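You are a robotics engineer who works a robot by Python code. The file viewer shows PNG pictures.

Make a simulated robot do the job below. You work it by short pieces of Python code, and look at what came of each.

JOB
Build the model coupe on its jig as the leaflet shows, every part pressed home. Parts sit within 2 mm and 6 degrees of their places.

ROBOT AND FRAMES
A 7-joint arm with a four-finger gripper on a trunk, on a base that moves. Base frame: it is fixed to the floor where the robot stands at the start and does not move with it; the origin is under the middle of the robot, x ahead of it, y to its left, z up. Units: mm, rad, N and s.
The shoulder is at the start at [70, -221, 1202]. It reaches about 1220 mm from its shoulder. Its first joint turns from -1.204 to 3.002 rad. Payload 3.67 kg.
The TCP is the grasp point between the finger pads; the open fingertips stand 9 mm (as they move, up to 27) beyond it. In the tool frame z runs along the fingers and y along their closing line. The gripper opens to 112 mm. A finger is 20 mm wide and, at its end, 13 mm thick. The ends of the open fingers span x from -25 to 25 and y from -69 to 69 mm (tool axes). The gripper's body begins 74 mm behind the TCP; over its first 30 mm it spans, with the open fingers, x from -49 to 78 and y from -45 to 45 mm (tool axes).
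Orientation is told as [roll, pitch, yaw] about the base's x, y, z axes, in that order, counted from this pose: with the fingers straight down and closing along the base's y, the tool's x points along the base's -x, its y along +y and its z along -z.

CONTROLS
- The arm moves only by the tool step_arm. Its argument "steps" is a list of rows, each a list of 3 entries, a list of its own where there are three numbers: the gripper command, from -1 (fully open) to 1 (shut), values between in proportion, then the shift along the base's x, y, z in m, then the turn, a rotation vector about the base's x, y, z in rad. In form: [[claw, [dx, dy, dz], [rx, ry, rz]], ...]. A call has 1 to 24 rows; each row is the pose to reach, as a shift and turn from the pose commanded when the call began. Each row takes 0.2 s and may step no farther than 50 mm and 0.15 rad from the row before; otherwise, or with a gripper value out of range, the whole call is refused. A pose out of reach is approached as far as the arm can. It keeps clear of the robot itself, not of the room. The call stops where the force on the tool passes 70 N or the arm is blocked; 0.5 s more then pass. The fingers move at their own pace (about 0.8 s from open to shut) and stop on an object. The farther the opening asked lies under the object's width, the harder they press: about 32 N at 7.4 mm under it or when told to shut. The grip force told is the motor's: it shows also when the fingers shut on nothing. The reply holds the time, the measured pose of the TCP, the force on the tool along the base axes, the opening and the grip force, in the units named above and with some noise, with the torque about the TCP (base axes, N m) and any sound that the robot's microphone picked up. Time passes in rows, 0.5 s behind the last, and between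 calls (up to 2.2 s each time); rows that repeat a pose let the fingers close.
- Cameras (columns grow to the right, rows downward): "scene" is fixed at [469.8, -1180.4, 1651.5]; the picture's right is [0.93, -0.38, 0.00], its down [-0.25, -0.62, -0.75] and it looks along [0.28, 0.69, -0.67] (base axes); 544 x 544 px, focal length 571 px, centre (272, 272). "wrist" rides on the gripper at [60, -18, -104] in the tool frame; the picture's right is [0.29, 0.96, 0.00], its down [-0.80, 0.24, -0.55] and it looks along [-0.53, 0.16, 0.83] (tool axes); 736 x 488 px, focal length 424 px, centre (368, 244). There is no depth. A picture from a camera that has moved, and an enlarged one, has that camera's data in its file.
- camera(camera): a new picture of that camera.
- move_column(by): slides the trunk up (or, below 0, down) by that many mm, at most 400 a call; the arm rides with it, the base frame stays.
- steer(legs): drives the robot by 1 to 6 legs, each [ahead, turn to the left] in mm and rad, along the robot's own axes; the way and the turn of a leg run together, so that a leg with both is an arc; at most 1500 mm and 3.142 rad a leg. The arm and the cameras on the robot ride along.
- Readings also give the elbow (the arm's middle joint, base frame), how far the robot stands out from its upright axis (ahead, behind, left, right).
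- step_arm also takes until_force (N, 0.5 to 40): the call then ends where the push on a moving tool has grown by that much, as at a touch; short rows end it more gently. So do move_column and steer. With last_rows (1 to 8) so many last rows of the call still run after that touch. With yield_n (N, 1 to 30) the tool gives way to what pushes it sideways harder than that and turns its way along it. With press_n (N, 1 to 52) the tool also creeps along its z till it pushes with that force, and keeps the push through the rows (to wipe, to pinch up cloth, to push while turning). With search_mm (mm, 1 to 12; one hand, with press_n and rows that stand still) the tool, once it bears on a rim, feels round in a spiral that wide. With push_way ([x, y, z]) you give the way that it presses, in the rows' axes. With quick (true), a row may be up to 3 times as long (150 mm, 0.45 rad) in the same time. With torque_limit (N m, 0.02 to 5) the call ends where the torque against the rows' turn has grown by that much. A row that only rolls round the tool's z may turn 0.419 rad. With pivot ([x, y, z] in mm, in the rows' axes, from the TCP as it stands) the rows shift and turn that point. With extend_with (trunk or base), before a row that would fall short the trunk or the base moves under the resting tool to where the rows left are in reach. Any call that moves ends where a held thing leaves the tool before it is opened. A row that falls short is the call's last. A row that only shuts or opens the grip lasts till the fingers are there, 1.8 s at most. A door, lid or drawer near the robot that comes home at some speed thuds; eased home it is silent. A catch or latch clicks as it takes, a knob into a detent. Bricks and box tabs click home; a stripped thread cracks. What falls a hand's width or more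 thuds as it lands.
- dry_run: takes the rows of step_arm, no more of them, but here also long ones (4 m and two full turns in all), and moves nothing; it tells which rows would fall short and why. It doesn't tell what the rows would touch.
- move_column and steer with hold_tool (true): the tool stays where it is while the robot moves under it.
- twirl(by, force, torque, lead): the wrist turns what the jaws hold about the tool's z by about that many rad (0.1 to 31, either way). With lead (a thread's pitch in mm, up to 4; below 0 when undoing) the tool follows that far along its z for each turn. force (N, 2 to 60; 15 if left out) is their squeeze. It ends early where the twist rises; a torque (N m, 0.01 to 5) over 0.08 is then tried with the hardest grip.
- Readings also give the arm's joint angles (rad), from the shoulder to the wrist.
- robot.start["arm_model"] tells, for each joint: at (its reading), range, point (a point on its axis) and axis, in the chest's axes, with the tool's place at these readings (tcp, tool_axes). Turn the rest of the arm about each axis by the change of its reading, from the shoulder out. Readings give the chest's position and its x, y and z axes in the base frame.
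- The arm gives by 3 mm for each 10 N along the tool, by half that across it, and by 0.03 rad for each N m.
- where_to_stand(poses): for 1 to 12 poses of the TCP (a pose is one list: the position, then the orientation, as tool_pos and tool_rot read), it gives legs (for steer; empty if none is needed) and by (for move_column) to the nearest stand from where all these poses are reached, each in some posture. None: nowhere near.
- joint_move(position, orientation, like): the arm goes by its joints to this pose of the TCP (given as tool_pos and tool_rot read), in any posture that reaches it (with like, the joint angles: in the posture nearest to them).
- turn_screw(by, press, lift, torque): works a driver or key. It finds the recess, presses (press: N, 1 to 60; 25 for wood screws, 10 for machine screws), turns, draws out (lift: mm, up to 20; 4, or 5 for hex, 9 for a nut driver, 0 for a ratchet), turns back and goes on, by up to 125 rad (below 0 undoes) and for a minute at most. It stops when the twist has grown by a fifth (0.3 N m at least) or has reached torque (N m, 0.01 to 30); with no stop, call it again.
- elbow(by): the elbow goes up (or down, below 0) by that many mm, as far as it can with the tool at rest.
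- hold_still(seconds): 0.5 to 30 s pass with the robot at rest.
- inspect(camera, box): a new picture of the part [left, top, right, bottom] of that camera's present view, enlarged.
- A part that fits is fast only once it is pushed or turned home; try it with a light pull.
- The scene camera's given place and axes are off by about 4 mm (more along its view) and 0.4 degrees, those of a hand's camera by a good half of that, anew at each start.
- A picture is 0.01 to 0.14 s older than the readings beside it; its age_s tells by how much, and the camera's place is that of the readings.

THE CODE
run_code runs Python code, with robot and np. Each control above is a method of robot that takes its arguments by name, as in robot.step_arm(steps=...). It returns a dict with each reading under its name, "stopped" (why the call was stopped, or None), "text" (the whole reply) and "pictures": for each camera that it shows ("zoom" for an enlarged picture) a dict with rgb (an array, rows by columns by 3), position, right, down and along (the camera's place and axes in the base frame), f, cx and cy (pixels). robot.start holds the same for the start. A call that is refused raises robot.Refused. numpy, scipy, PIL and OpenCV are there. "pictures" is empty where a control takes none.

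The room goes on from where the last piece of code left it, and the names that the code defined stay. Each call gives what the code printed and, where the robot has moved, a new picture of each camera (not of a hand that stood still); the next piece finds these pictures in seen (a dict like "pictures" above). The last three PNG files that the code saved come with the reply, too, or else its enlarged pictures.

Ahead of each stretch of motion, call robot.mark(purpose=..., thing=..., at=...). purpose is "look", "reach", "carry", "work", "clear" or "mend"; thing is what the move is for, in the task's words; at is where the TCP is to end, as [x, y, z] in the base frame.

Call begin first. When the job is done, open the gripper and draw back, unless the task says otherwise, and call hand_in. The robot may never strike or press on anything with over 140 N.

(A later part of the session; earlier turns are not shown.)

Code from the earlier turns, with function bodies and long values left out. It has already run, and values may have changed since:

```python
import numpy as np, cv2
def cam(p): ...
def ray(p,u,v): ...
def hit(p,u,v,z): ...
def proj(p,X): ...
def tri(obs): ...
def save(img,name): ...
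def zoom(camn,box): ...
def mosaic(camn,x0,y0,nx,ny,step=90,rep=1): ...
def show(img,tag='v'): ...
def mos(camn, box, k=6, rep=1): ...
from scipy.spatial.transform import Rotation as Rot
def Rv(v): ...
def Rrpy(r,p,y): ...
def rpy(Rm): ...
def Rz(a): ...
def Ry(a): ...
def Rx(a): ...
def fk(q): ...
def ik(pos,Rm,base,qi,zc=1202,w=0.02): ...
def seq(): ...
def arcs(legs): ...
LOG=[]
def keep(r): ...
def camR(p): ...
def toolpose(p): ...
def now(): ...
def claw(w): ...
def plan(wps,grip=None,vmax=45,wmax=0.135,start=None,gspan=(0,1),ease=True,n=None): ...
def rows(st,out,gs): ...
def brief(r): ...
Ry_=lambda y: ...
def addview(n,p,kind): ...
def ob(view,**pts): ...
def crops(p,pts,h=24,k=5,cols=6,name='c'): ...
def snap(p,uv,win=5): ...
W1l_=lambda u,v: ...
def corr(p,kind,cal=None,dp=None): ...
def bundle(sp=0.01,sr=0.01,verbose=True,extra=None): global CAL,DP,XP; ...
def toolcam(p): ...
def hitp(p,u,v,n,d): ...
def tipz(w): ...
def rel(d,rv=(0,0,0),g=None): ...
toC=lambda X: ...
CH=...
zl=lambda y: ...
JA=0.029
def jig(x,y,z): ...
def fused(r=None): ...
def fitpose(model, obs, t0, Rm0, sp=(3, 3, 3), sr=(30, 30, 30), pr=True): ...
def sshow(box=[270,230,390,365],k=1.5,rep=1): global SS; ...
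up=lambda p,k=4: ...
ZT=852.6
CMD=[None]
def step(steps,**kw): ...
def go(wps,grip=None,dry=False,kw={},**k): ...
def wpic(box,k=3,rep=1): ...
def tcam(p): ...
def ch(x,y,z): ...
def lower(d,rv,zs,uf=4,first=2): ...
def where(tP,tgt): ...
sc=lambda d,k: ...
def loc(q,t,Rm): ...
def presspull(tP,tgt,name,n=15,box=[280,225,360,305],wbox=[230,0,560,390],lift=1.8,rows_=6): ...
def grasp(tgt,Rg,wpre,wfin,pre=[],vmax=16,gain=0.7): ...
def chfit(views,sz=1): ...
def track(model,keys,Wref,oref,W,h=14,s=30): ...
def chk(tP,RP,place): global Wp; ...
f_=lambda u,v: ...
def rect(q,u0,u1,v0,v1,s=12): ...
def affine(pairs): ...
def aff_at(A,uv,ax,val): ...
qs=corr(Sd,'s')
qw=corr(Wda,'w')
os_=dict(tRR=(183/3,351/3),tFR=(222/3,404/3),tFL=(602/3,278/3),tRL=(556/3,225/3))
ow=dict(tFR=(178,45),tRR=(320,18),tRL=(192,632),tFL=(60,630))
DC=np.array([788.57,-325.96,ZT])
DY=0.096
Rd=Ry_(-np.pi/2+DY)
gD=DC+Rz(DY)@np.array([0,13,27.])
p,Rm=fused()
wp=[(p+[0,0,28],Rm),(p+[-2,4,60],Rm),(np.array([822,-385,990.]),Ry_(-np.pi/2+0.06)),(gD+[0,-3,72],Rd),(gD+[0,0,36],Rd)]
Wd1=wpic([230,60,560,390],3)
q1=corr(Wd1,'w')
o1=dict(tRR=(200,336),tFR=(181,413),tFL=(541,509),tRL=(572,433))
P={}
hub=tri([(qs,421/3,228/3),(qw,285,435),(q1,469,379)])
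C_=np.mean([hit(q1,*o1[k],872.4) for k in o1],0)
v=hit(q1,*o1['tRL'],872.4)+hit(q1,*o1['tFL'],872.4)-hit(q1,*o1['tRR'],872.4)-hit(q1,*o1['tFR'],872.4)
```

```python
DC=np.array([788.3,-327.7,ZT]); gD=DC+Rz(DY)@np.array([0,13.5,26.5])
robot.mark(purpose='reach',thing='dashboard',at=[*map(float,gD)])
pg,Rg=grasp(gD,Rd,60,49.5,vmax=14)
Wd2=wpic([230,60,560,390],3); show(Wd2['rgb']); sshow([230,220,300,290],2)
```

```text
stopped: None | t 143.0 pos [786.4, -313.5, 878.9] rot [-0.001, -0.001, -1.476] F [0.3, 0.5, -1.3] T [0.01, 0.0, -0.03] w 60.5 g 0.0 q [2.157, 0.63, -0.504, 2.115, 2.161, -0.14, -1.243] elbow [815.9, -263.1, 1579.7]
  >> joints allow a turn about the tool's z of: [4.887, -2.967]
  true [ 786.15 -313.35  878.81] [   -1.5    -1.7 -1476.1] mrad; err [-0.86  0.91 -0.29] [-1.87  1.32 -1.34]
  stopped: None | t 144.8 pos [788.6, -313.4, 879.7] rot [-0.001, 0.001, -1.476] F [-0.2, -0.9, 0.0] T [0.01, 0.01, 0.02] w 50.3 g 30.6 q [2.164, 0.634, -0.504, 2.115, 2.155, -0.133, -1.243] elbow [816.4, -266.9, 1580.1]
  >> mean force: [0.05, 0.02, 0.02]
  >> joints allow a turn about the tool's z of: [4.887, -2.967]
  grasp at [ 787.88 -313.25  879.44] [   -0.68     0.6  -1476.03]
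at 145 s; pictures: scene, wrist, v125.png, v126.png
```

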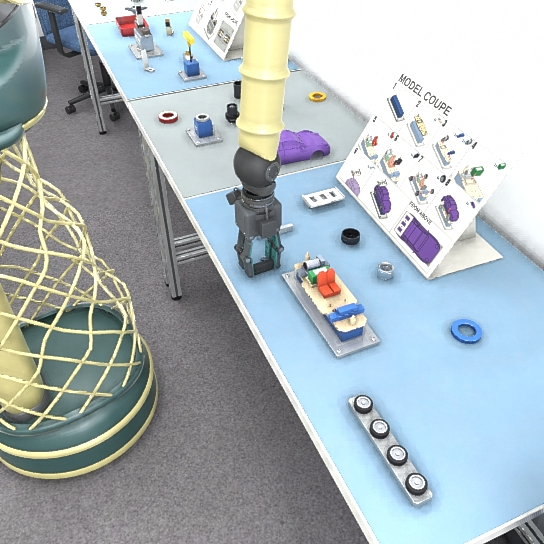

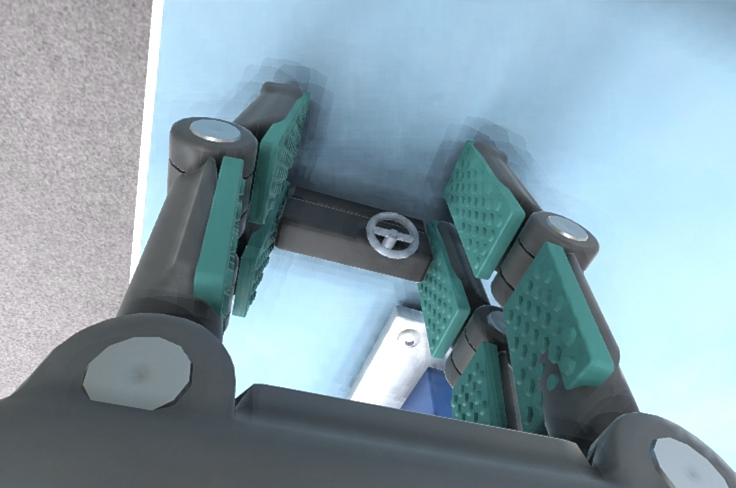

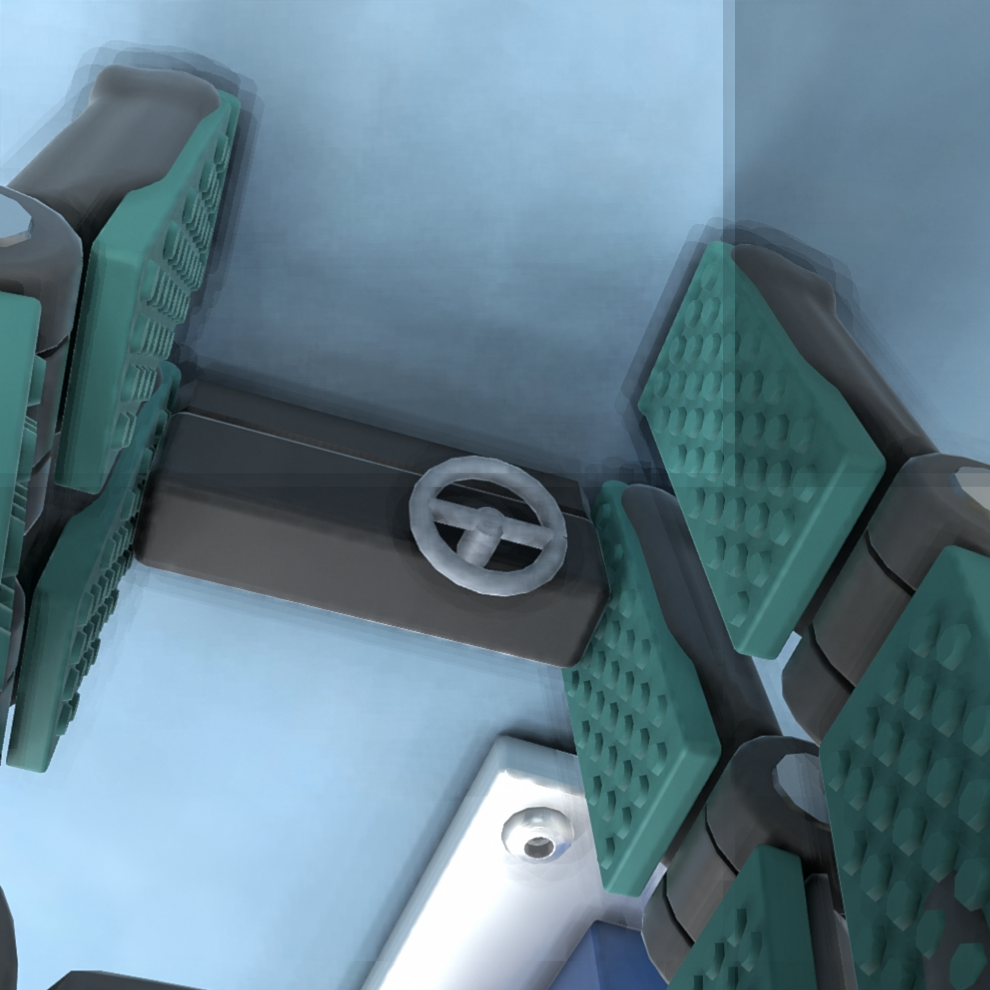

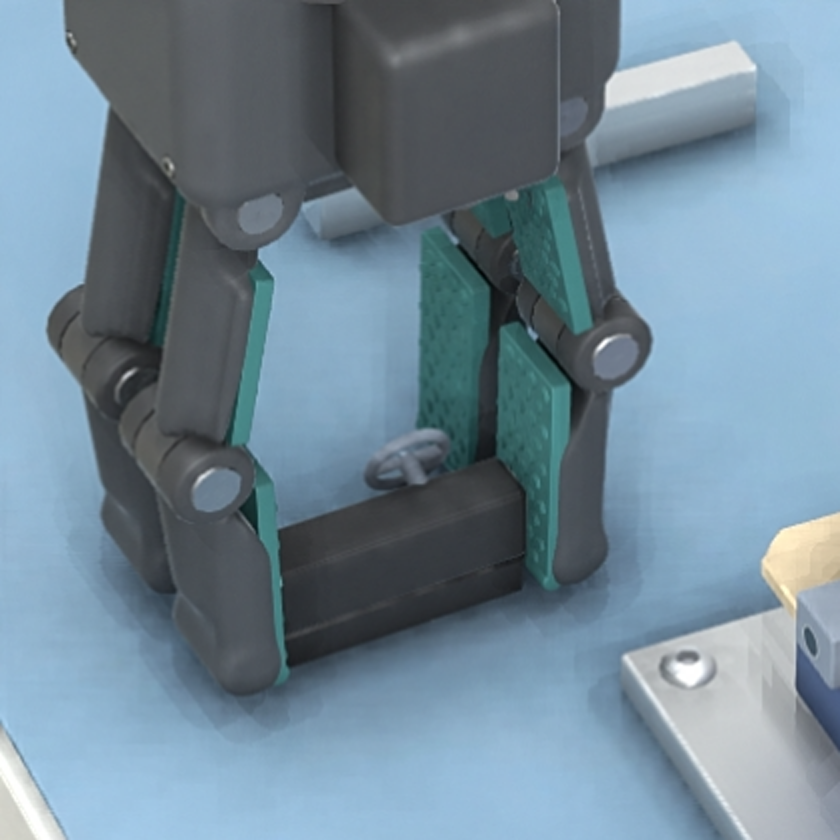

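```python
q2=toolcam(Wd2)
for nm,uv in dict(RA1=(712,242),RA2=(640,408),RB=(604,484),LA=(240,97),LB=(180,372)).items():
    print(nm,hit(q2,*uv,22.7))
# model from the free-standing picture
Rt_=Rz(DY).T
DS={k:Rt_@(hit(q1,*o1[k],873.4)-DC) for k in o1}
DS['bRR']=Rt_@(hit(q1,233,271,ZT)-DC); DS['bRL']=Rt_@(hit(q1,548,361,ZT)-DC)
DS['hub']=Rt_@(hit(q1,469,379,875.7)-DC)
print(DS)
oh=dict(tFR=(133,562),tFL=(573,671),tRL=(613,590),bRL=(578,481),hub=(488,523),bRR=(196,379))
t0=Rg.T@(DC-pg); Rr0=Rg.T@Rz(DY); print(t0)
tD,RDt=fitpose(DS,[(q2,oh,2)],t0,Rr0,sp=(3,3,0.5),sr=(10,10,20)); print(tD,Rot.from_matrix(RDt@Rr0.T).as_rotvec())
```

```text
RA1 [25.06 25.54 22.7 ]
RA2 [ 5.21 25.69 22.7 ]
RB [-5.08 25.44 22.7 ]
LA [ 25.31 -24.12  22.7 ]
LB [ -5.12 -24.14  22.7 ]
{'tRR': array([-24.66,   5.5 ,  20.8 ]), 'tFR': array([-24.9 ,  -5.73,  20.8 ]), 'tFL': array([24.43, -6.15, 20.8 ]), 'tRL': array([24.36,  5.93, 20.8 ]), 'bRR': array([-23.17,   6.37,   0.  ]), 'bRL': array([22.96,  6.03,  0.  ]), 'hub': array([ 8.71, 10.49, 23.1 ])}
[-14.44  -0.93  26.83]
d [ 0.6   1.81  0.02  5.1  -2.59  3.71] sd [0.25 0.15 0.35 6.81 7.89 6.08] res [-0.9  0.2 -0.   0.  -0.  -2.5  0.3  0.5 -0.2  1.4  0.9 -0.3]
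[-13.84   0.88  26.85] [ 0.01 -0.    0.  ]
at 145 s; pictures: none, as the robot has not moved
```

```python
tDE=np.array([-13.84,0.25,26.85]); RC=Ry_(-np.pi/2+JA)
TD=ch(0,-34.3,0); pT=TD-RC@tDE; print(pT)
p,Rm=fused()
wp=[(p+[0,0,35],Rm),(np.array([800,-380,972.]),Ry_(-np.pi/2+0.07)),(pT+[-6,-3,62],RC),(pT+[0,-1,36],RC),(pT+[0,0,11],RC)]
r=go(wp,dry=True)
if 'every row' in r['text']:
    robot.mark(purpose='carry',thing='dashboard',at=[*map(float,pT)])
    go(wp,vmax=36)
    where(tDE,TD)
    Wd3=wpic([230,0,560,390],3); show(Wd3['rgb']); sshow([295,245,375,335],2)
```

```text
[ 867.51 -498.95  921.45]
10 rows: every row is in reach
  stopped: None | t 148.4 pos [867.6, -497.7, 933.9] rot [0.003, -0.002, -1.536] F [0.6, -0.2, 0.0] T [0.0, 0.01, -0.01] w 50.3 g 30.6 q [2.639, 1.007, -0.63, 1.794, 2.25, 0.424, -1.639] elbow [644.4, -440.0, 1592.2]
  >> joints allow a turn about the tool's z of: [5.061, -1.571]
  true [ 867.15 -496.8   933.56] [    3.4    -0.5 -1535.7] mrad; err [-0.35  2.15  1.11] [-0.42 -3.42  6.11]
  part vs place [-0.12  2.14 12.12] tool rot [    3.41    -0.53 -1535.68]
at 148 s; pictures: scene, wrist, v127.png, v128.png
```

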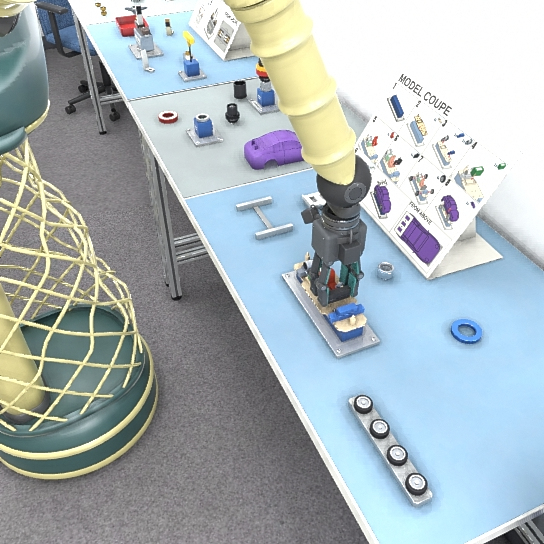

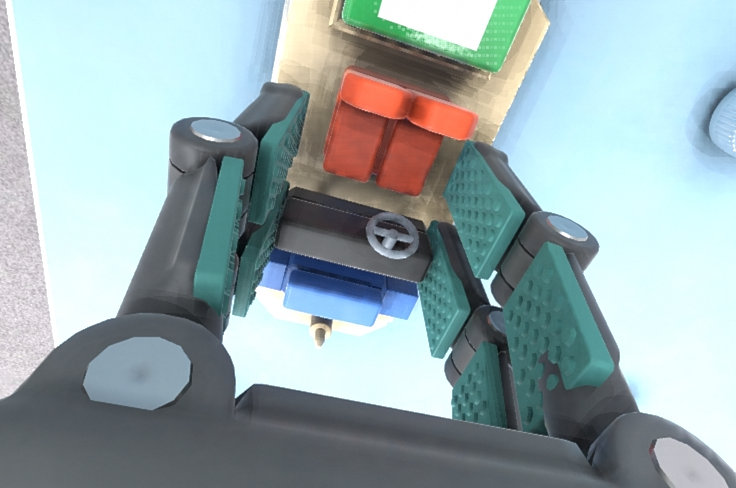

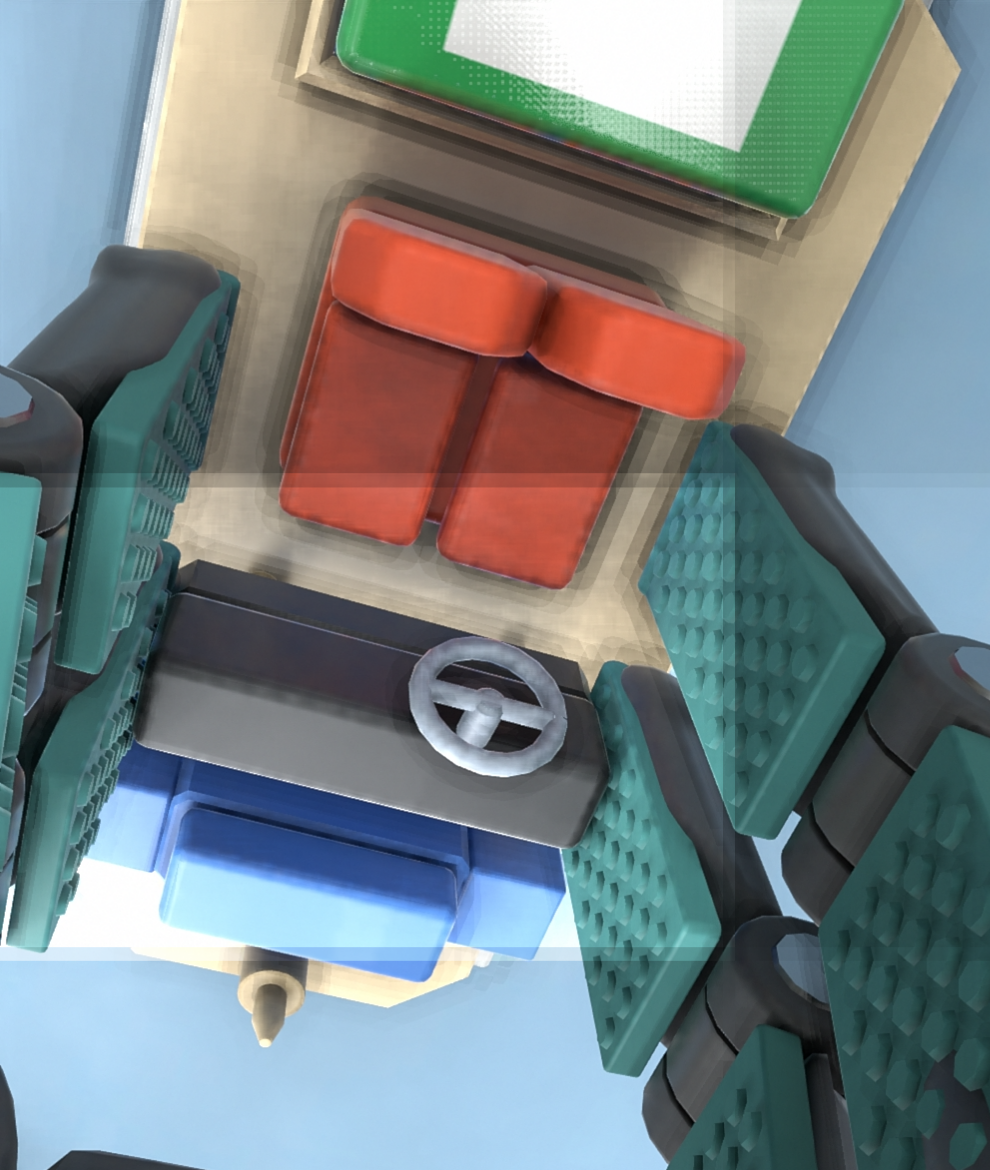

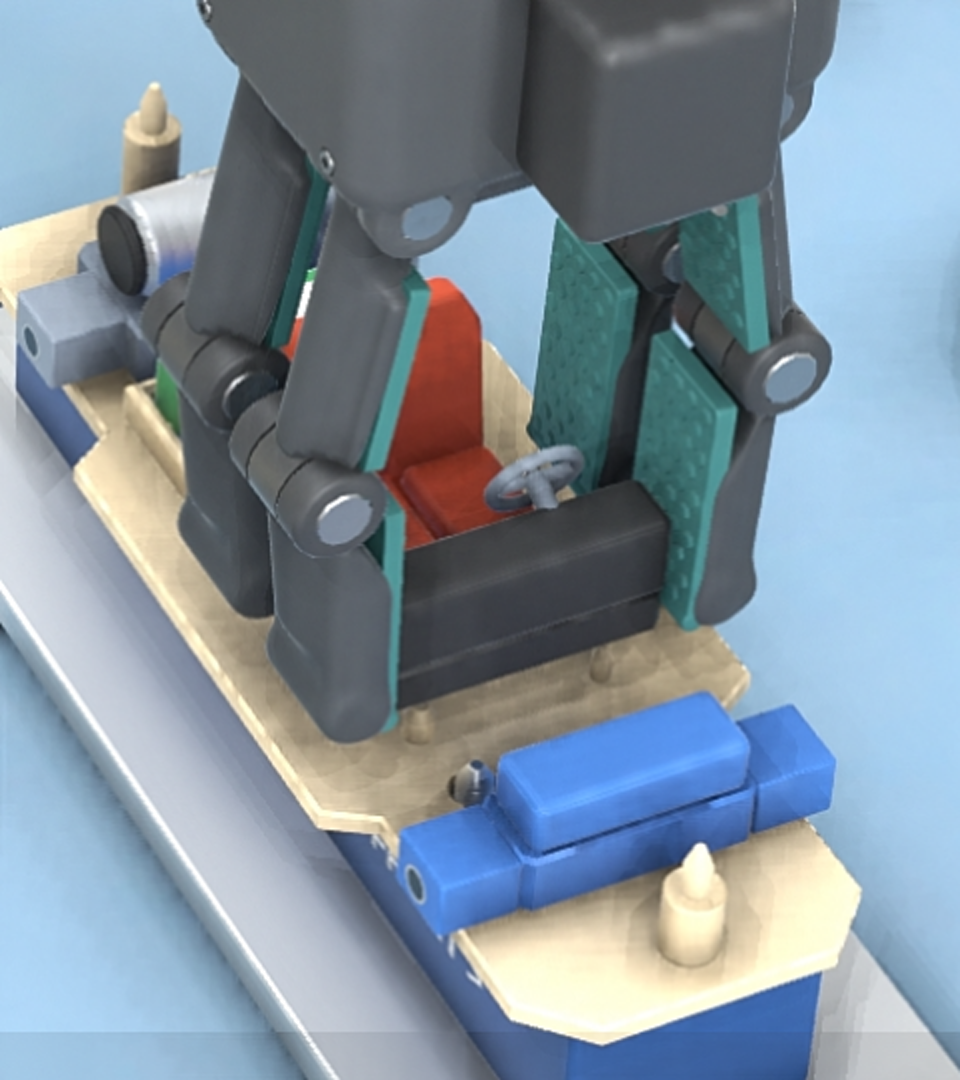

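```python
o=dict(n5=(960,69),trayFR=(297,78),trayFL=(778,238),postF=(265,1042),c3=(389,1007),c2=(133,950))
tK,RK=chfit([(Wd3,o)]); print(RK.T@(tD-tK)-[0,-34.3,0], Rot.from_matrix(RK.T@RDt).as_rotvec()*1000)
r=lower([0,-0.3],[0,0,-0.002],[1.5,3,4.3],uf=4)
where(tDE,TD)
Wd4=wpic([230,0,560,390],3)
o4=track(CH,list(o),Wd3,o,Wd4,s=55); print(o4)
tK,RK=chfit([(Wd4,o4)]); print(RK.T@(tD-tK)-[0,-34.3,0], Rot.from_matrix(RK.T@RDt).as_rotvec()*1000)
sshow([310,275,370,325],2.5)
```

```text
d [ 0.31  1.24 -0.11 -0.12  0.81  0.68] sd [0.11 0.12 0.29 2.87 2.44 1.65] res [ 0.1 -0.1  0.3 -0.5 -0.5  0.3 -0.1 -0.4 -0.8 -0.1  1.   1.2]
[-0.7   1.84 12.02] [-4.53  1.13  4.31]
  stopped: None | t 150.1 pos [867.3, -499.9, 928.4] rot [0.002, 0.0, -1.545] F [-0.1, 0.0, -0.1] T [0.02, 0.04, 0.0] w 50.3 g 30.5 q [2.623, 1.04, -0.613, 1.758, 2.258, 0.44, -1.658] elbow [639.2, -448.2, 1577.4]
  >> joints allow a turn about the tool's z of: [5.061, -1.571]
  part vs place [-0.21 -0.47  6.46] tool rot [    1.33     0.67 -1545.49]
{'n5': (976, 31), 'trayFR': (279, 54), 'trayFL': (789, 219), 'postF': (259, 1065), 'c3': (389, 1025), 'c2': (101, 950)}
d [ 0.23 -0.26 -0.53  0.68 -0.29  0.48] sd [0.14 0.13 0.32 2.96 2.51 1.95] res [ 1.3  2.5 -0.6 -1.5 -1.4 -0.6 -0.2 -1.2 -0.9 -0.6 12.2  9.8]
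[ 0.69 -0.71  5.92] [-2.22  2.42 -5.69]
at 150 s; pictures: scene, wrist, v129.png
```

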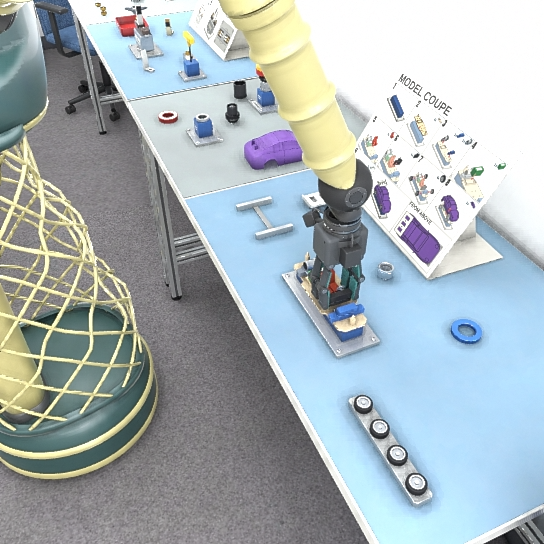

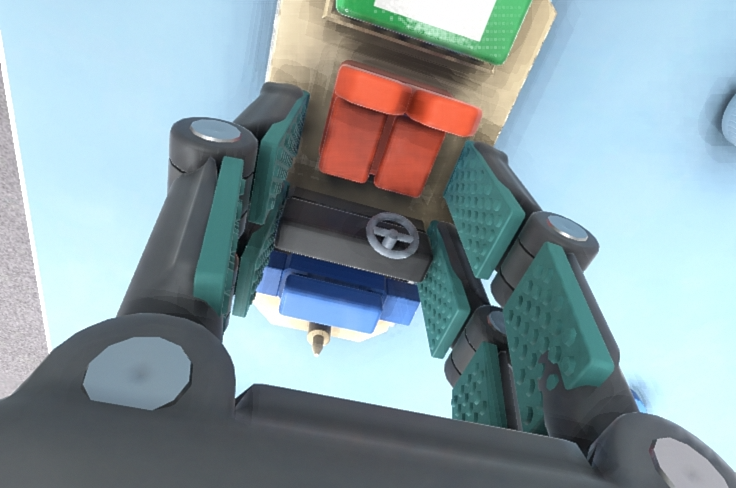

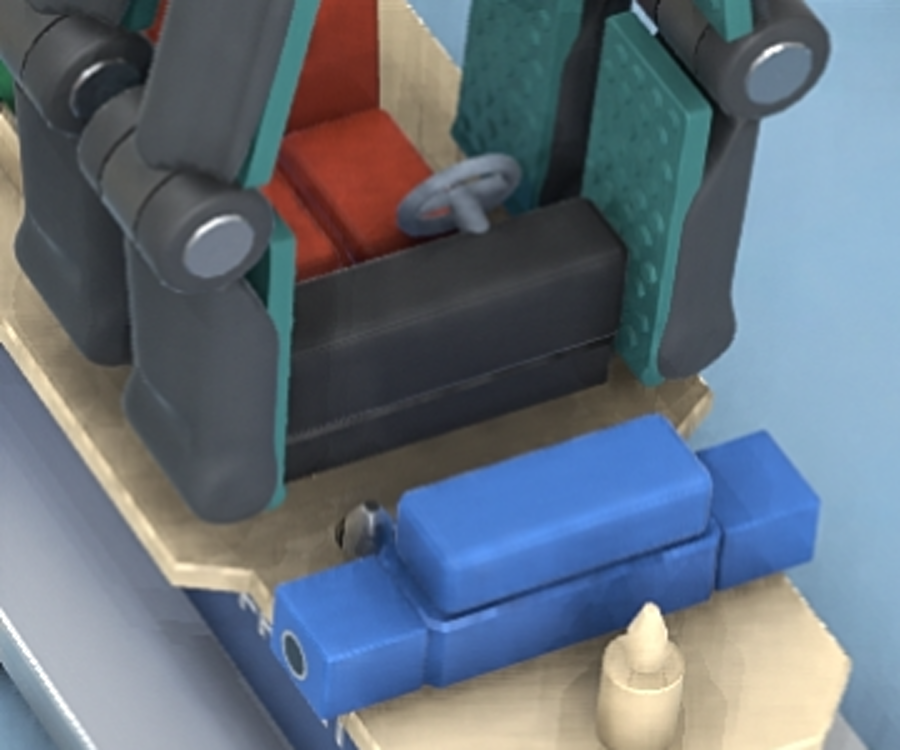

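```python
robot.mark(purpose='work',thing='dashboard',at=[*map(float,pT)])
r=lower([0,0.3],[0,0,0],[1.5,3,4.5,6,7,8,9,10],uf=6)
where(tDE,TD)
```

```text
stopped: stopped in row 7: the force on the tool changed by as much as was asked; the commanded pose now lies on the row's line, as far along as the tool got | t 152.0 pos [868.3, -499.5, 922.3] rot [0.002, 0.0, -1.545] F [0.7, 1.0, 1.0] T [0.0, 0.01, 0.0] w 50.3 g 30.5 q [2.611, 1.044, -0.606, 1.756, 2.248, 0.435, -1.649] elbow [645.2, -445.3, 1573.0]
  >> joints allow a turn about the tool's z of: [5.061, -1.571]
  >> heard: snap
  >> stopped in row 7: the force on the tool changed by as much as was asked; the commanded pose now lies on the row's line, as far along as the tool got
  part vs place [ 0.09 -0.58  0.89] tool rot [    1.14     0.16 -1544.43]
at 152 s; pictures: scene, wrist
```

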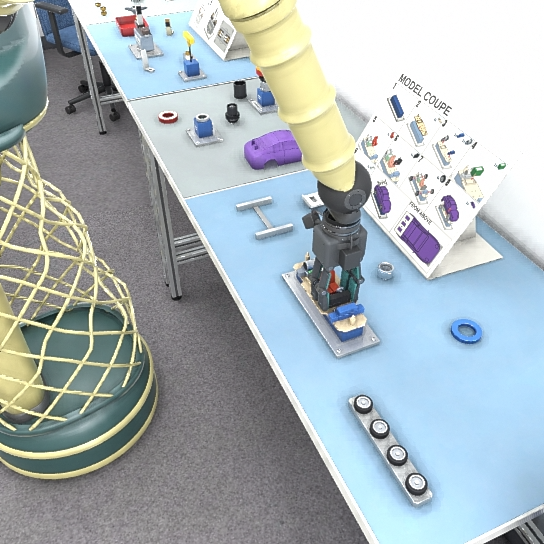

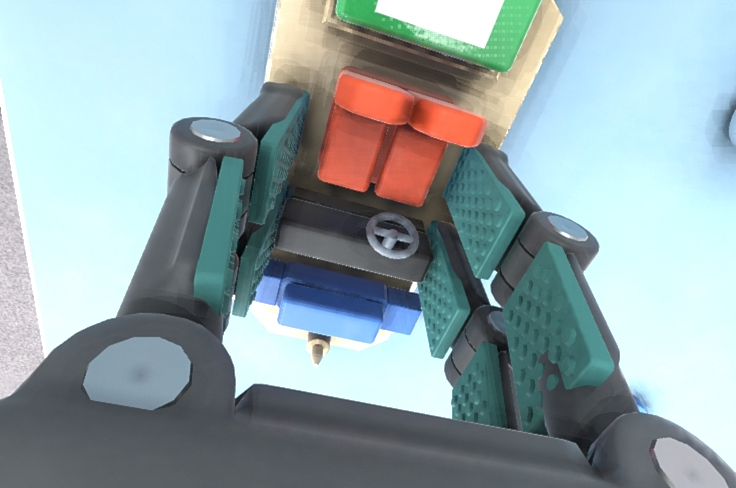

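```python
res=presspull(tDE,TD,'dashboard',n=15,box=[295,255,375,335],lift=2.6,rows_=5)
```

```text
stopped: None | t 153.1 pos [868.3, -499.0, 922.1] rot [0.003, -0.011, -1.545] F [-0.9, 1.1, 18.3] T [-0.26, 0.05, -0.01] w 50.3 g 30.8 q [2.599, 1.058, -0.593, 1.735, 2.241, 0.442, -1.653] elbow [642.7, -447.9, 1566.4]
  >> mean force: [1.14, -3.1, 12.33]
  >> joints allow a turn about the tool's z of: [5.061, -1.571]
  part vs place [0.   0.13 0.96] tool rot [    2.24   -10.41 -1544.05]
  stopped: None | t 154.0 pos [867.5, -499.5, 922.4] rot [0.002, 0.004, -1.546] F [1.5, 5.2, -2.8] T [0.05, -0.04, -0.04] w 50.3 g 30.2 q [2.625, 1.056, -0.607, 1.749, 2.246, 0.447, -1.656] elbow [636.9, -451.3, 1572.3]
  >> joints allow a turn about the tool's z of: [5.061, -1.571]
  part vs place [-0.05  0.17  0.96] tool rot [    1.67     3.73 -1545.82]
at 154 s; pictures: scene, wrist, v130.png, v131.png
```

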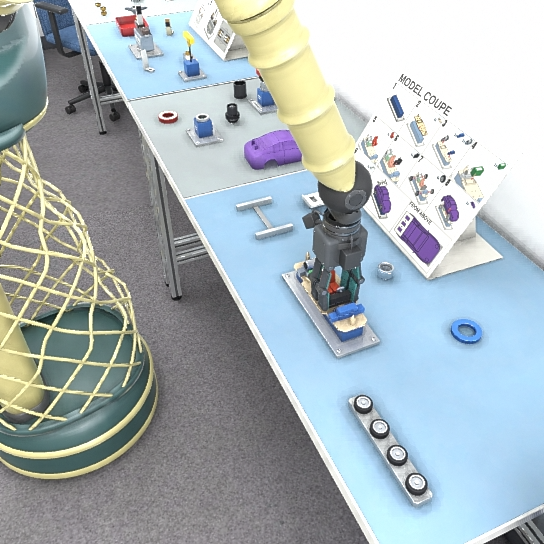

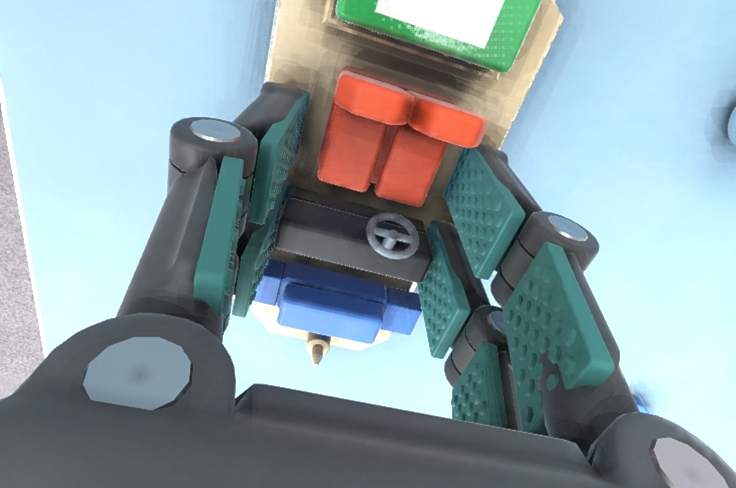

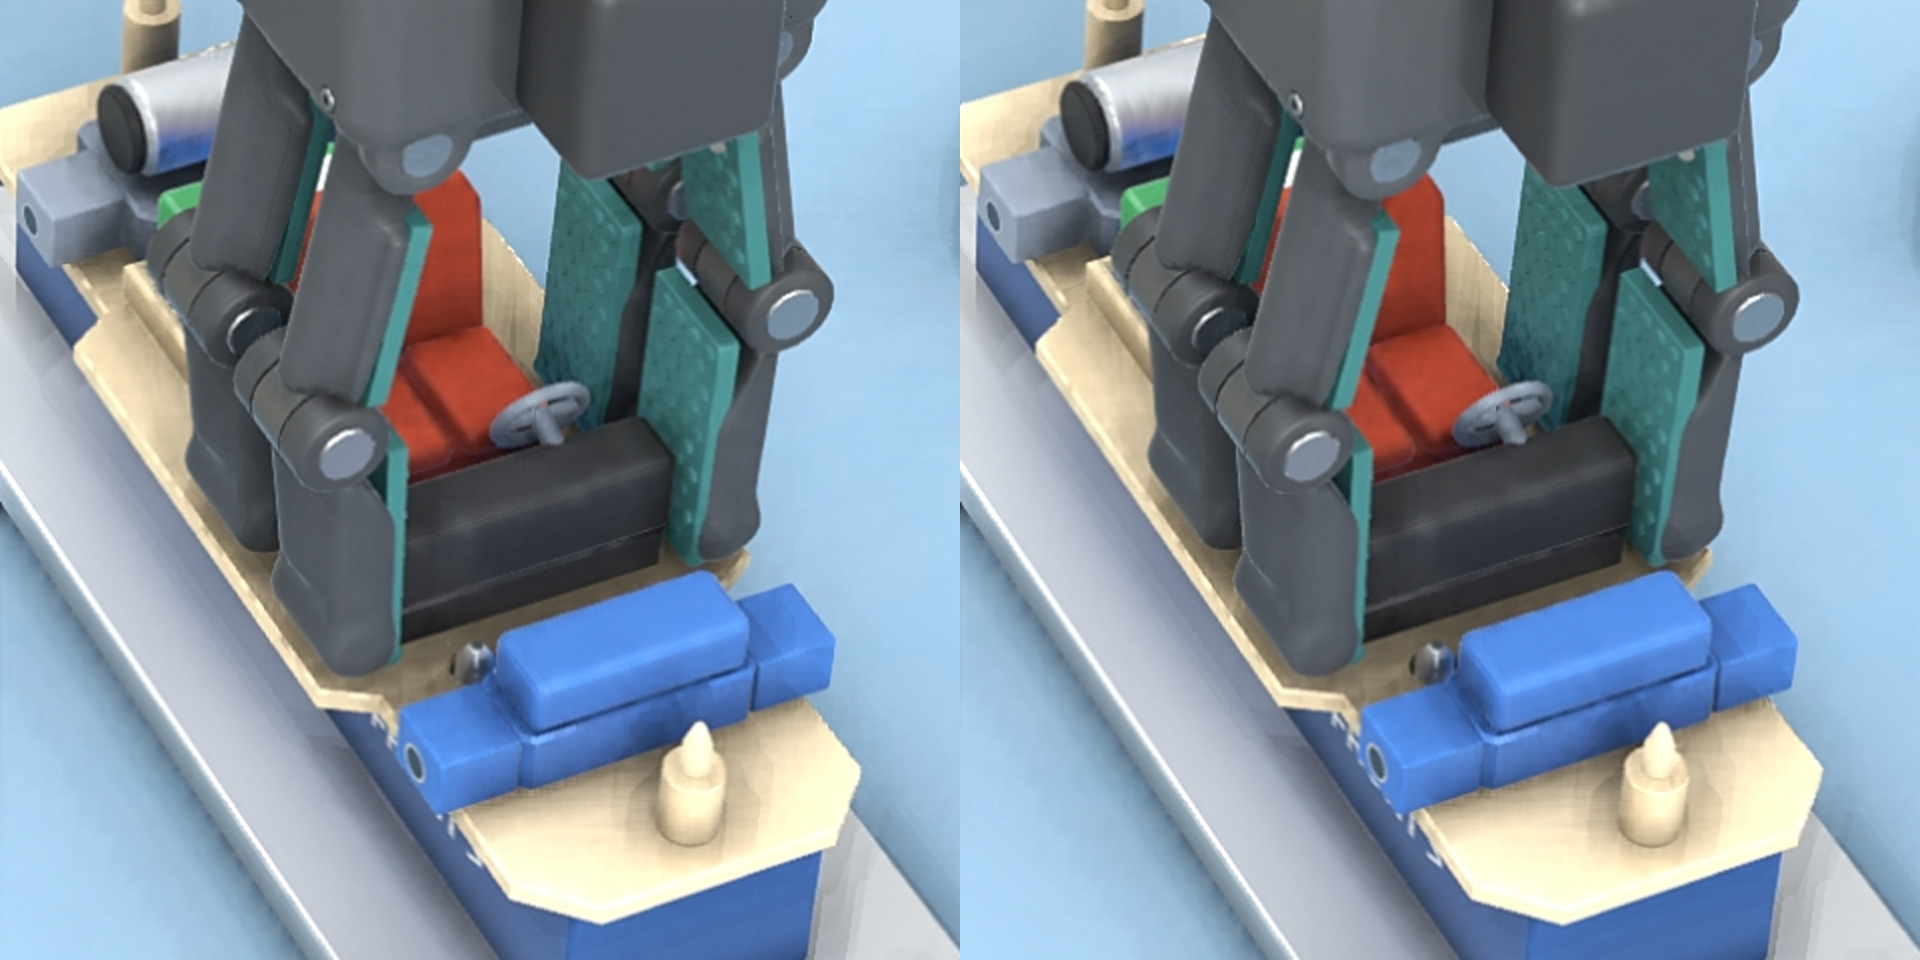

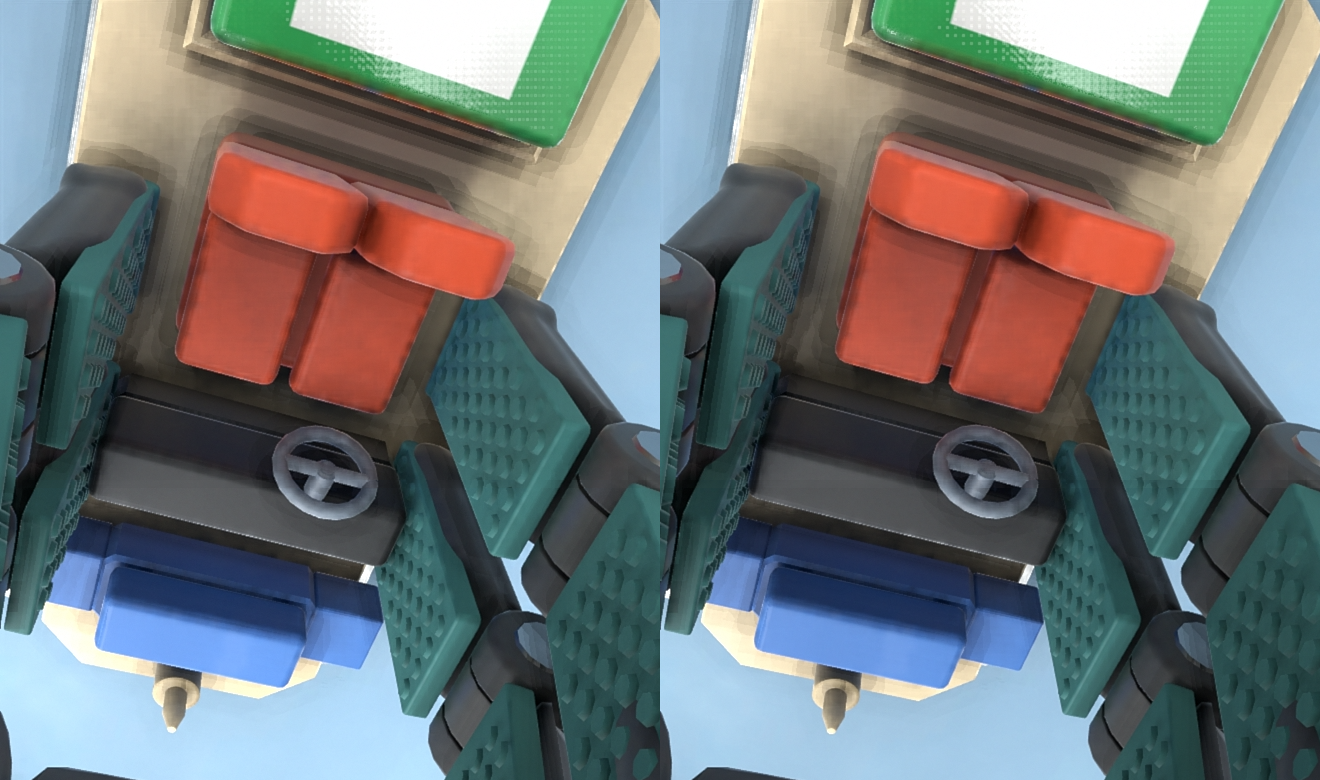

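```python
Sw=mos('scene',[340,385,440,510],rep=2); show(cv2.resize(Sw['rgb'],None,fx=1.6,fy=1.6,interpolation=cv2.INTER_CUBIC))
AM=robot.start['arm_model']; print(AM)
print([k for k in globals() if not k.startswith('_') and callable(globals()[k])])
print(LOG[-1]['text'])
```

```text
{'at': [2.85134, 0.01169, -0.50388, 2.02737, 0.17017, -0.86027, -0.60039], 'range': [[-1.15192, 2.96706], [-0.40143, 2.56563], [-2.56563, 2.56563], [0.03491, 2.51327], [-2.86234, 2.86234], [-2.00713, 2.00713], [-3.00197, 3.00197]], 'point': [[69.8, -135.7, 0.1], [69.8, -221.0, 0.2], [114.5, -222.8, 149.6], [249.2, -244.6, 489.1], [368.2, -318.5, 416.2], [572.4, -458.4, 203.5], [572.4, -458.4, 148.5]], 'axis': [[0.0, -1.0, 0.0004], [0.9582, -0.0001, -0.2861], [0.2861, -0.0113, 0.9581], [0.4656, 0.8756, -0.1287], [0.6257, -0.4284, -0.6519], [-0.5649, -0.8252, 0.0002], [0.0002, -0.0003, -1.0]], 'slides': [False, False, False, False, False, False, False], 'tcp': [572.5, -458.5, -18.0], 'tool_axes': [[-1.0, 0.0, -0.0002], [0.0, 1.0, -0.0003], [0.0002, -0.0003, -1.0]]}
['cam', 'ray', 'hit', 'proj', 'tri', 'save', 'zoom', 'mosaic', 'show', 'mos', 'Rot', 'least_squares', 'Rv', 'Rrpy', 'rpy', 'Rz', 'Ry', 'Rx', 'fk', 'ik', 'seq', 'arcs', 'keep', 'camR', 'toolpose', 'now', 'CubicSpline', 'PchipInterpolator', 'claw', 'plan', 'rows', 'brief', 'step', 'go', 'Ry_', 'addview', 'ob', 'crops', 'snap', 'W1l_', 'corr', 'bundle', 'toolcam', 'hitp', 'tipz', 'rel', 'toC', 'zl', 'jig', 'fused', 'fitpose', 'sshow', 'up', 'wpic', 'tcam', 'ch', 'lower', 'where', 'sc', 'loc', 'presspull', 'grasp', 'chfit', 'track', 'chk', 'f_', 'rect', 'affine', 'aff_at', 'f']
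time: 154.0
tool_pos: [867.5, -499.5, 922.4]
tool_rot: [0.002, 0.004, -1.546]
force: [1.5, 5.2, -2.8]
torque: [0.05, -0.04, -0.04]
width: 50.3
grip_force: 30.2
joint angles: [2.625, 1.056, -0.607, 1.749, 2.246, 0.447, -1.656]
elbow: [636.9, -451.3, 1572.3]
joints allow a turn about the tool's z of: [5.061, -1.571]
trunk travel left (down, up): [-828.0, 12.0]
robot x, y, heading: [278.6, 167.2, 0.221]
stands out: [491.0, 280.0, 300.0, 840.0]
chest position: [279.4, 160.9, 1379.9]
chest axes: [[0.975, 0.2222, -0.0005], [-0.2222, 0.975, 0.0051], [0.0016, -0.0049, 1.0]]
at 154 s; pictures: v132.png
```

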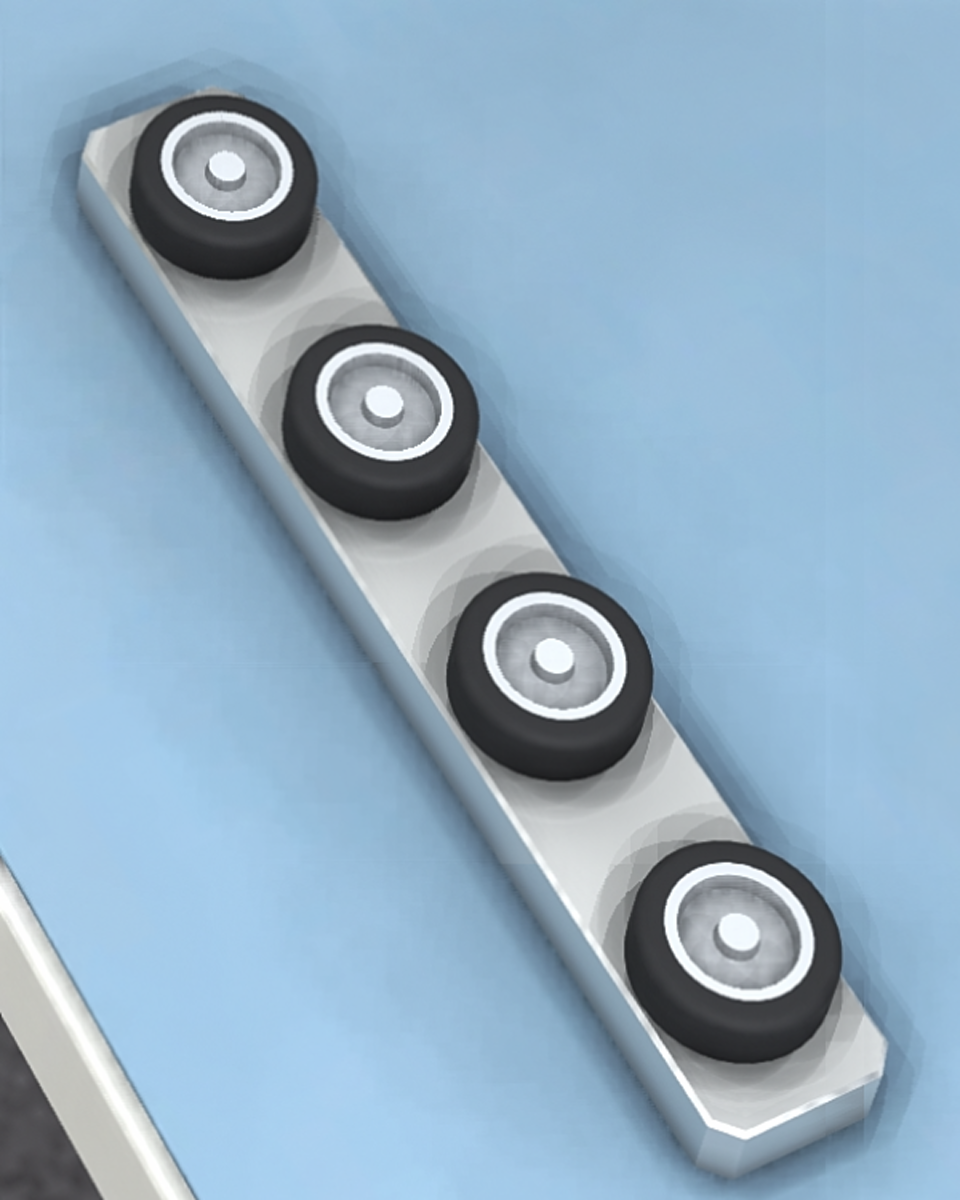

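```python
qsw=corr(Sw,'s')
hubs=[(226.5,167),(384,402),(554.5,656.5),(739,932)]
WH=[hit(qsw,u/1.6,v/1.6,877.5) for u,v in hubs]; print(np.array(WH))
print('rack',[hit(qsw,u/1.6,v/1.6,864.6) for u,v in [(83,156),(92,131),(710,1124),(746,1135),(878,1074),(887,1044)]])
```

```text
[[ 814.24 -715.73  877.5 ]
 [ 815.75 -765.7   877.5 ]
 [ 817.25 -815.78  877.5 ]
 [ 818.74 -865.8   877.5 ]]
rack [array([ 798.22, -696.8 ,  864.6 ]), array([ 802.07, -692.77,  864.6 ]), array([ 803.89, -884.98,  864.6 ]), array([ 807.89, -888.42,  864.6 ]), array([ 831.29, -887.74,  864.6 ]), array([ 835.19, -884.26,  864.6 ])]
at 154 s; pictures: none, as the robot has not moved
```

```python
Sh=mos('scene',[285,160,385,320]); qh=corr(Sh,'s'); p,Rm=fused()
im=Sh['rgb'].copy().astype(np.uint8)
def box_(lo,hi,col):
    c=np.array([[x,y,z] for x in (lo[0],hi[0]) for y in (lo[1],hi[1]) for z in (lo[2],hi[2])]); u=proj(qh,c@Rm.T+p)
    for i in range(8):
        for j in range(i):
            if bin(i^j).count('1')==1: cv2.line(im,tuple(map(int,u[i])),tuple(map(int,u[j])),col,1,cv2.LINE_AA)
box_((-49,-45,-104),(78,45,-74),(255,0,0))
u=proj(qh,np.array([Rm@np.array([60,-18,-104])+p]))[0]; cv2.circle(im,tuple(map(int,u)),4,(0,255,0),1)
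show(cv2.resize(im,None,fx=1.5,fy=1.5,interpolation=cv2.INTER_CUBIC))
```

```text
at 154 s; pictures: v133.png
```

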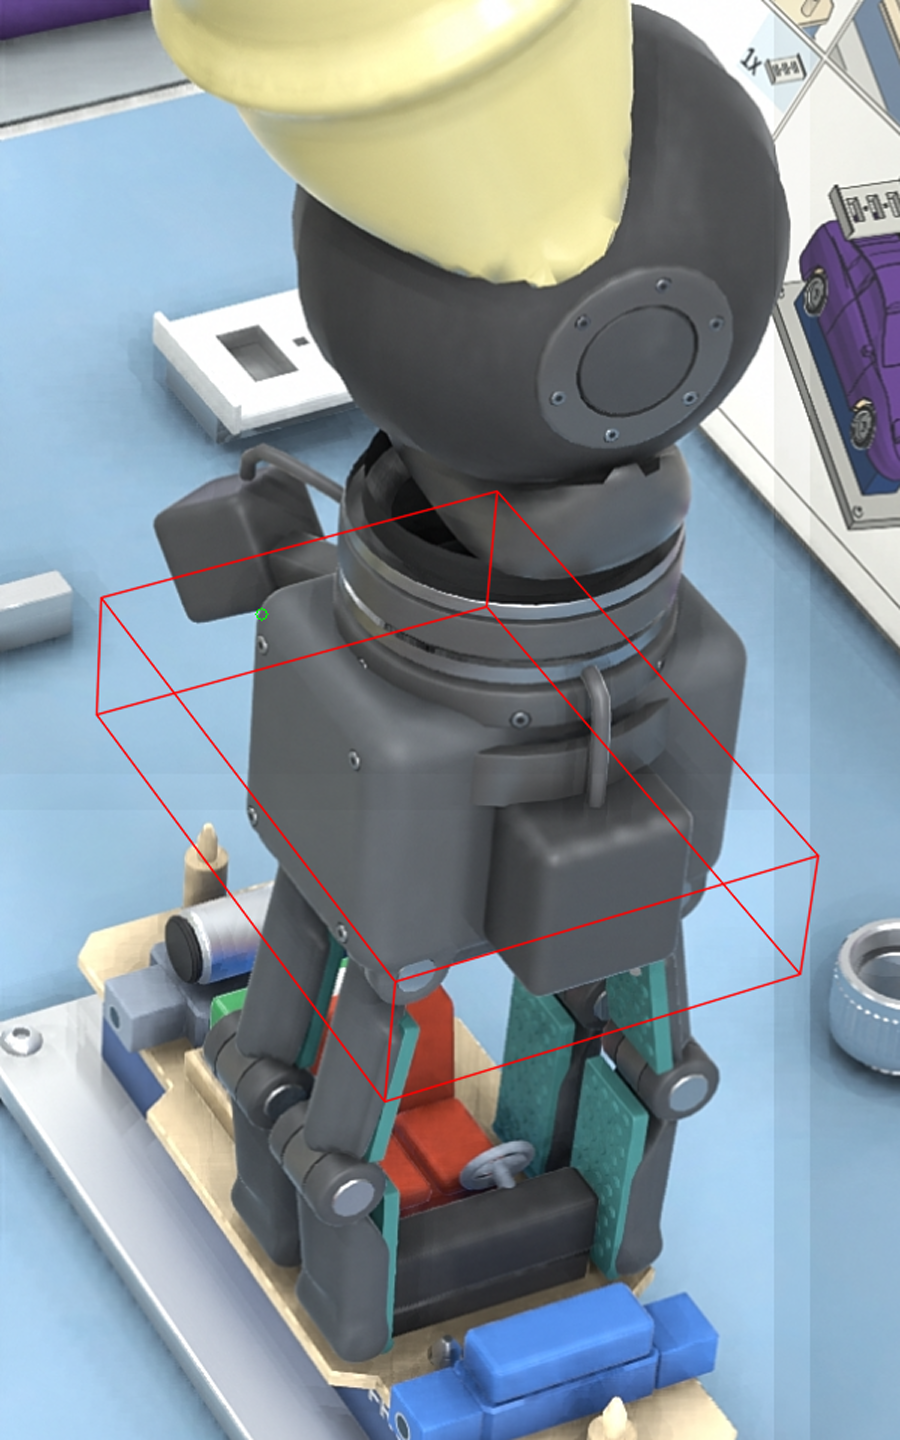

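```python
def grid(lo,hi,d=5):
    ax=[np.linspace(l,h,max(2,int(np.ceil((h-l)/d))+1)) for l,h in zip(lo,hi)]
    G=np.array(np.meshgrid(*ax,indexing='ij')).reshape(3,-1).T
    m=np.zeros(len(G),bool)
    for i in range(3): m|=np.isclose(G[:,i],lo[i])|np.isclose(G[:,i],hi[i])
    return G[m]
BODYP=np.vstack([grid((-33,-45,-142),(33,45,-74),8),grid((-50,-19,-125),(-33,19,-82),8),grid((33,-42,-132),(92,4,-94),8),grid((-38,-38,-180),(38,38,-142),10),grid((-45,-45,-270),(45,45,-180),15)])
def handpts(w):
    tp=tipz(w)-4+0.1; P=[BODYP]
    for s in (1,-1):
        for x0,x1 in ((-25,-5),(5,25)):
            A=grid((x0,w/2,tp-45),(x1,w/2+13.5,tp),3); B=grid((x0,w/2+1,tp-60),(x1,w/2+21,tp-42),6)
            t=np.linspace(0,1,6)[:,None,None]; Cc=(grid((x0,w/2+2,tp-55),(x1,w/2+18,tp-54),8)[None]*(1-t)+grid((x0,w/2+2,tp-55),(x1,w/2+18,tp-54),8)[None]*t*[1,0,0]+t*np.array([0,30,-76])).reshape(-1,3)
            P.append(np.vstack([A,B,Cc])*[1,s,1])
    return np.vstack(P)
ENV={}
def ebox(name,o,Rm,lo,hi): ENV[name]=(np.array(o,float),Rm,np.array(lo,float),np.array(hi,float))
O_=ch(0,0,0); RJ=Rz(JA)
for nm,lo,hi in [('chW',(-37.75,-44,-3.6),(37.75,44,0)),('chN',(-29.8,-100,-3.6),(29.8,100.4,0)),('block',(-21.5,-95,-34),(21.5,95,-3.6)),('plate',(-43,-118,-42),(43,118,-33.9)),
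  ('fax',(-33.6,-74.5,0),(33.6,-60.7,11)),('faxT',(-20,-75,0),(20,-60,20)),('rax',(-33.6,60.6,0),(33.6,74.4,11)),('motor',(-22,56,0),(24,79,29)),('postF',(-5,-95,0),(5,-85,21.5)),('postR',(-5,89,0),(5,99,33)),
  ('batt',(-25.3,23.7,0),(25.3,50.8,23.5)),('seats',(-18,-17,0),(18,20,42)),('dash',(-25,-40.5,0),(25,-20,29))]: ebox(nm,O_,RJ,lo,hi)
ebox('table',(0,0,0),np.eye(3),(722,-1500,800),(1320,1500,ZT))
RR=Rz(0.030); WB=[np.array([w[0],w[1],864.6]) for w in WH]
ebox('rack',WB[0],RR,(-15.65,-173,-12),(15.65,23,0))
for i in range(4): ebox(f'w{i}',WB[i],RR,(-16.25,-16.25,0),(16.25,16.25,13))
ebox('ring',(1022,-435,ZT),np.eye(3),(-20,-20,0),(20,20,30)); ebox('cap',(1008,-308,ZT),np.eye(3),(-24,-24,0),(24,24,25)); ebox('bring',(1070,-650,ZT),np.eye(3),(-35,-35,0),(35,35,15))
a_=np.arctan2(1250-1094,1120-ZT); ebox('leaflet',(1094,0,ZT),Ry(a_),(0,-495,0),(6,-60,320))
def clear(poses,ws,skip=(),extra=None,n=6):
    best={}
    for i,((p,Rm),w) in enumerate(zip(poses,ws)):
        P=handpts(w); 
        if extra is not None: P=np.vstack([P,extra])
        P=P@Rm.T+p
        for k,(o,Rb,lo,hi) in ENV.items():
            if k in skip: continue
            Q=(P-o)@Rb; d=np.maximum(lo-Q,Q-hi); dist=np.linalg.norm(np.maximum(d,0),axis=1)+np.minimum(d.max(1),0); m=dist.min()
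            if k not in best or m<best[k][0]: best[k]=(round(float(m),1),i)
    print('  clearance',sorted(best.items(),key=lambda x:x[1][0])[:n])
def width_of(g): return (1-g)/2*112
def chk(wps,grip=None,start=None,skip=(),extra=None,wfix=None,**k):
    st,out,gs=plan(wps,grip,start=start or CMD[0] or fused(),**k)
    clear(out,[wfix or width_of(g) for g in gs],skip,extra); return out
print(claw(44),width_of(claw(44)))
aT=np.array([1,0,1])/2**.5; uT=np.array([1,0,-1])/2**.5
IT=np.array([25,0,23.])+0.5*aT-1.0*uT
RP=RR@Rx(-np.pi/4)@Ry_(-np.pi/2); print(RP,RP@aT)
def pickp(i): return WB[i]-RP@IT
p,Rm=fused(); print(pickp(0))
wp=[(p+[0,0,32],Rm),(np.array([850,-590,975.]),RR@Rx(-0.35)@Ry_(-np.pi/2)),(pickp(0)+[0,22,52],RP),(pickp(0)+[0,8,22],RP)]
out=chk(wp,wfix=60,start=(p,Rm)); clear([(pickp(0),RP)],[44])
CMD[0]=(p,Rm); go(wp,dry=True)
```

```text
0.2142857142857143 44.0
[[-0.02  1.    0.02]
 [ 0.71  0.03 -0.71]
 [-0.71 -0.   -0.71]] [-0. -0. -1.]
[ 814.25 -716.14  899.04]
  clearance [('dash', (6.9, 0)), ('seats', (10.4, 1)), ('w0', (17.5, 8)), ('batt', (22.2, 0)), ('faxT', (22.5, 0)), ('fax', (27.7, 0))]
  clearance [('w0', (5.7, 0)), ('rack', (6.4, 0)), ('table', (12.9, 0)), ('w1', (17.3, 0)), ('chN', (27.1, 0)), ('fax', (28.5, 0))]
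9 rows: every row is in reach
at 154 s; pictures: scene, wrist
```

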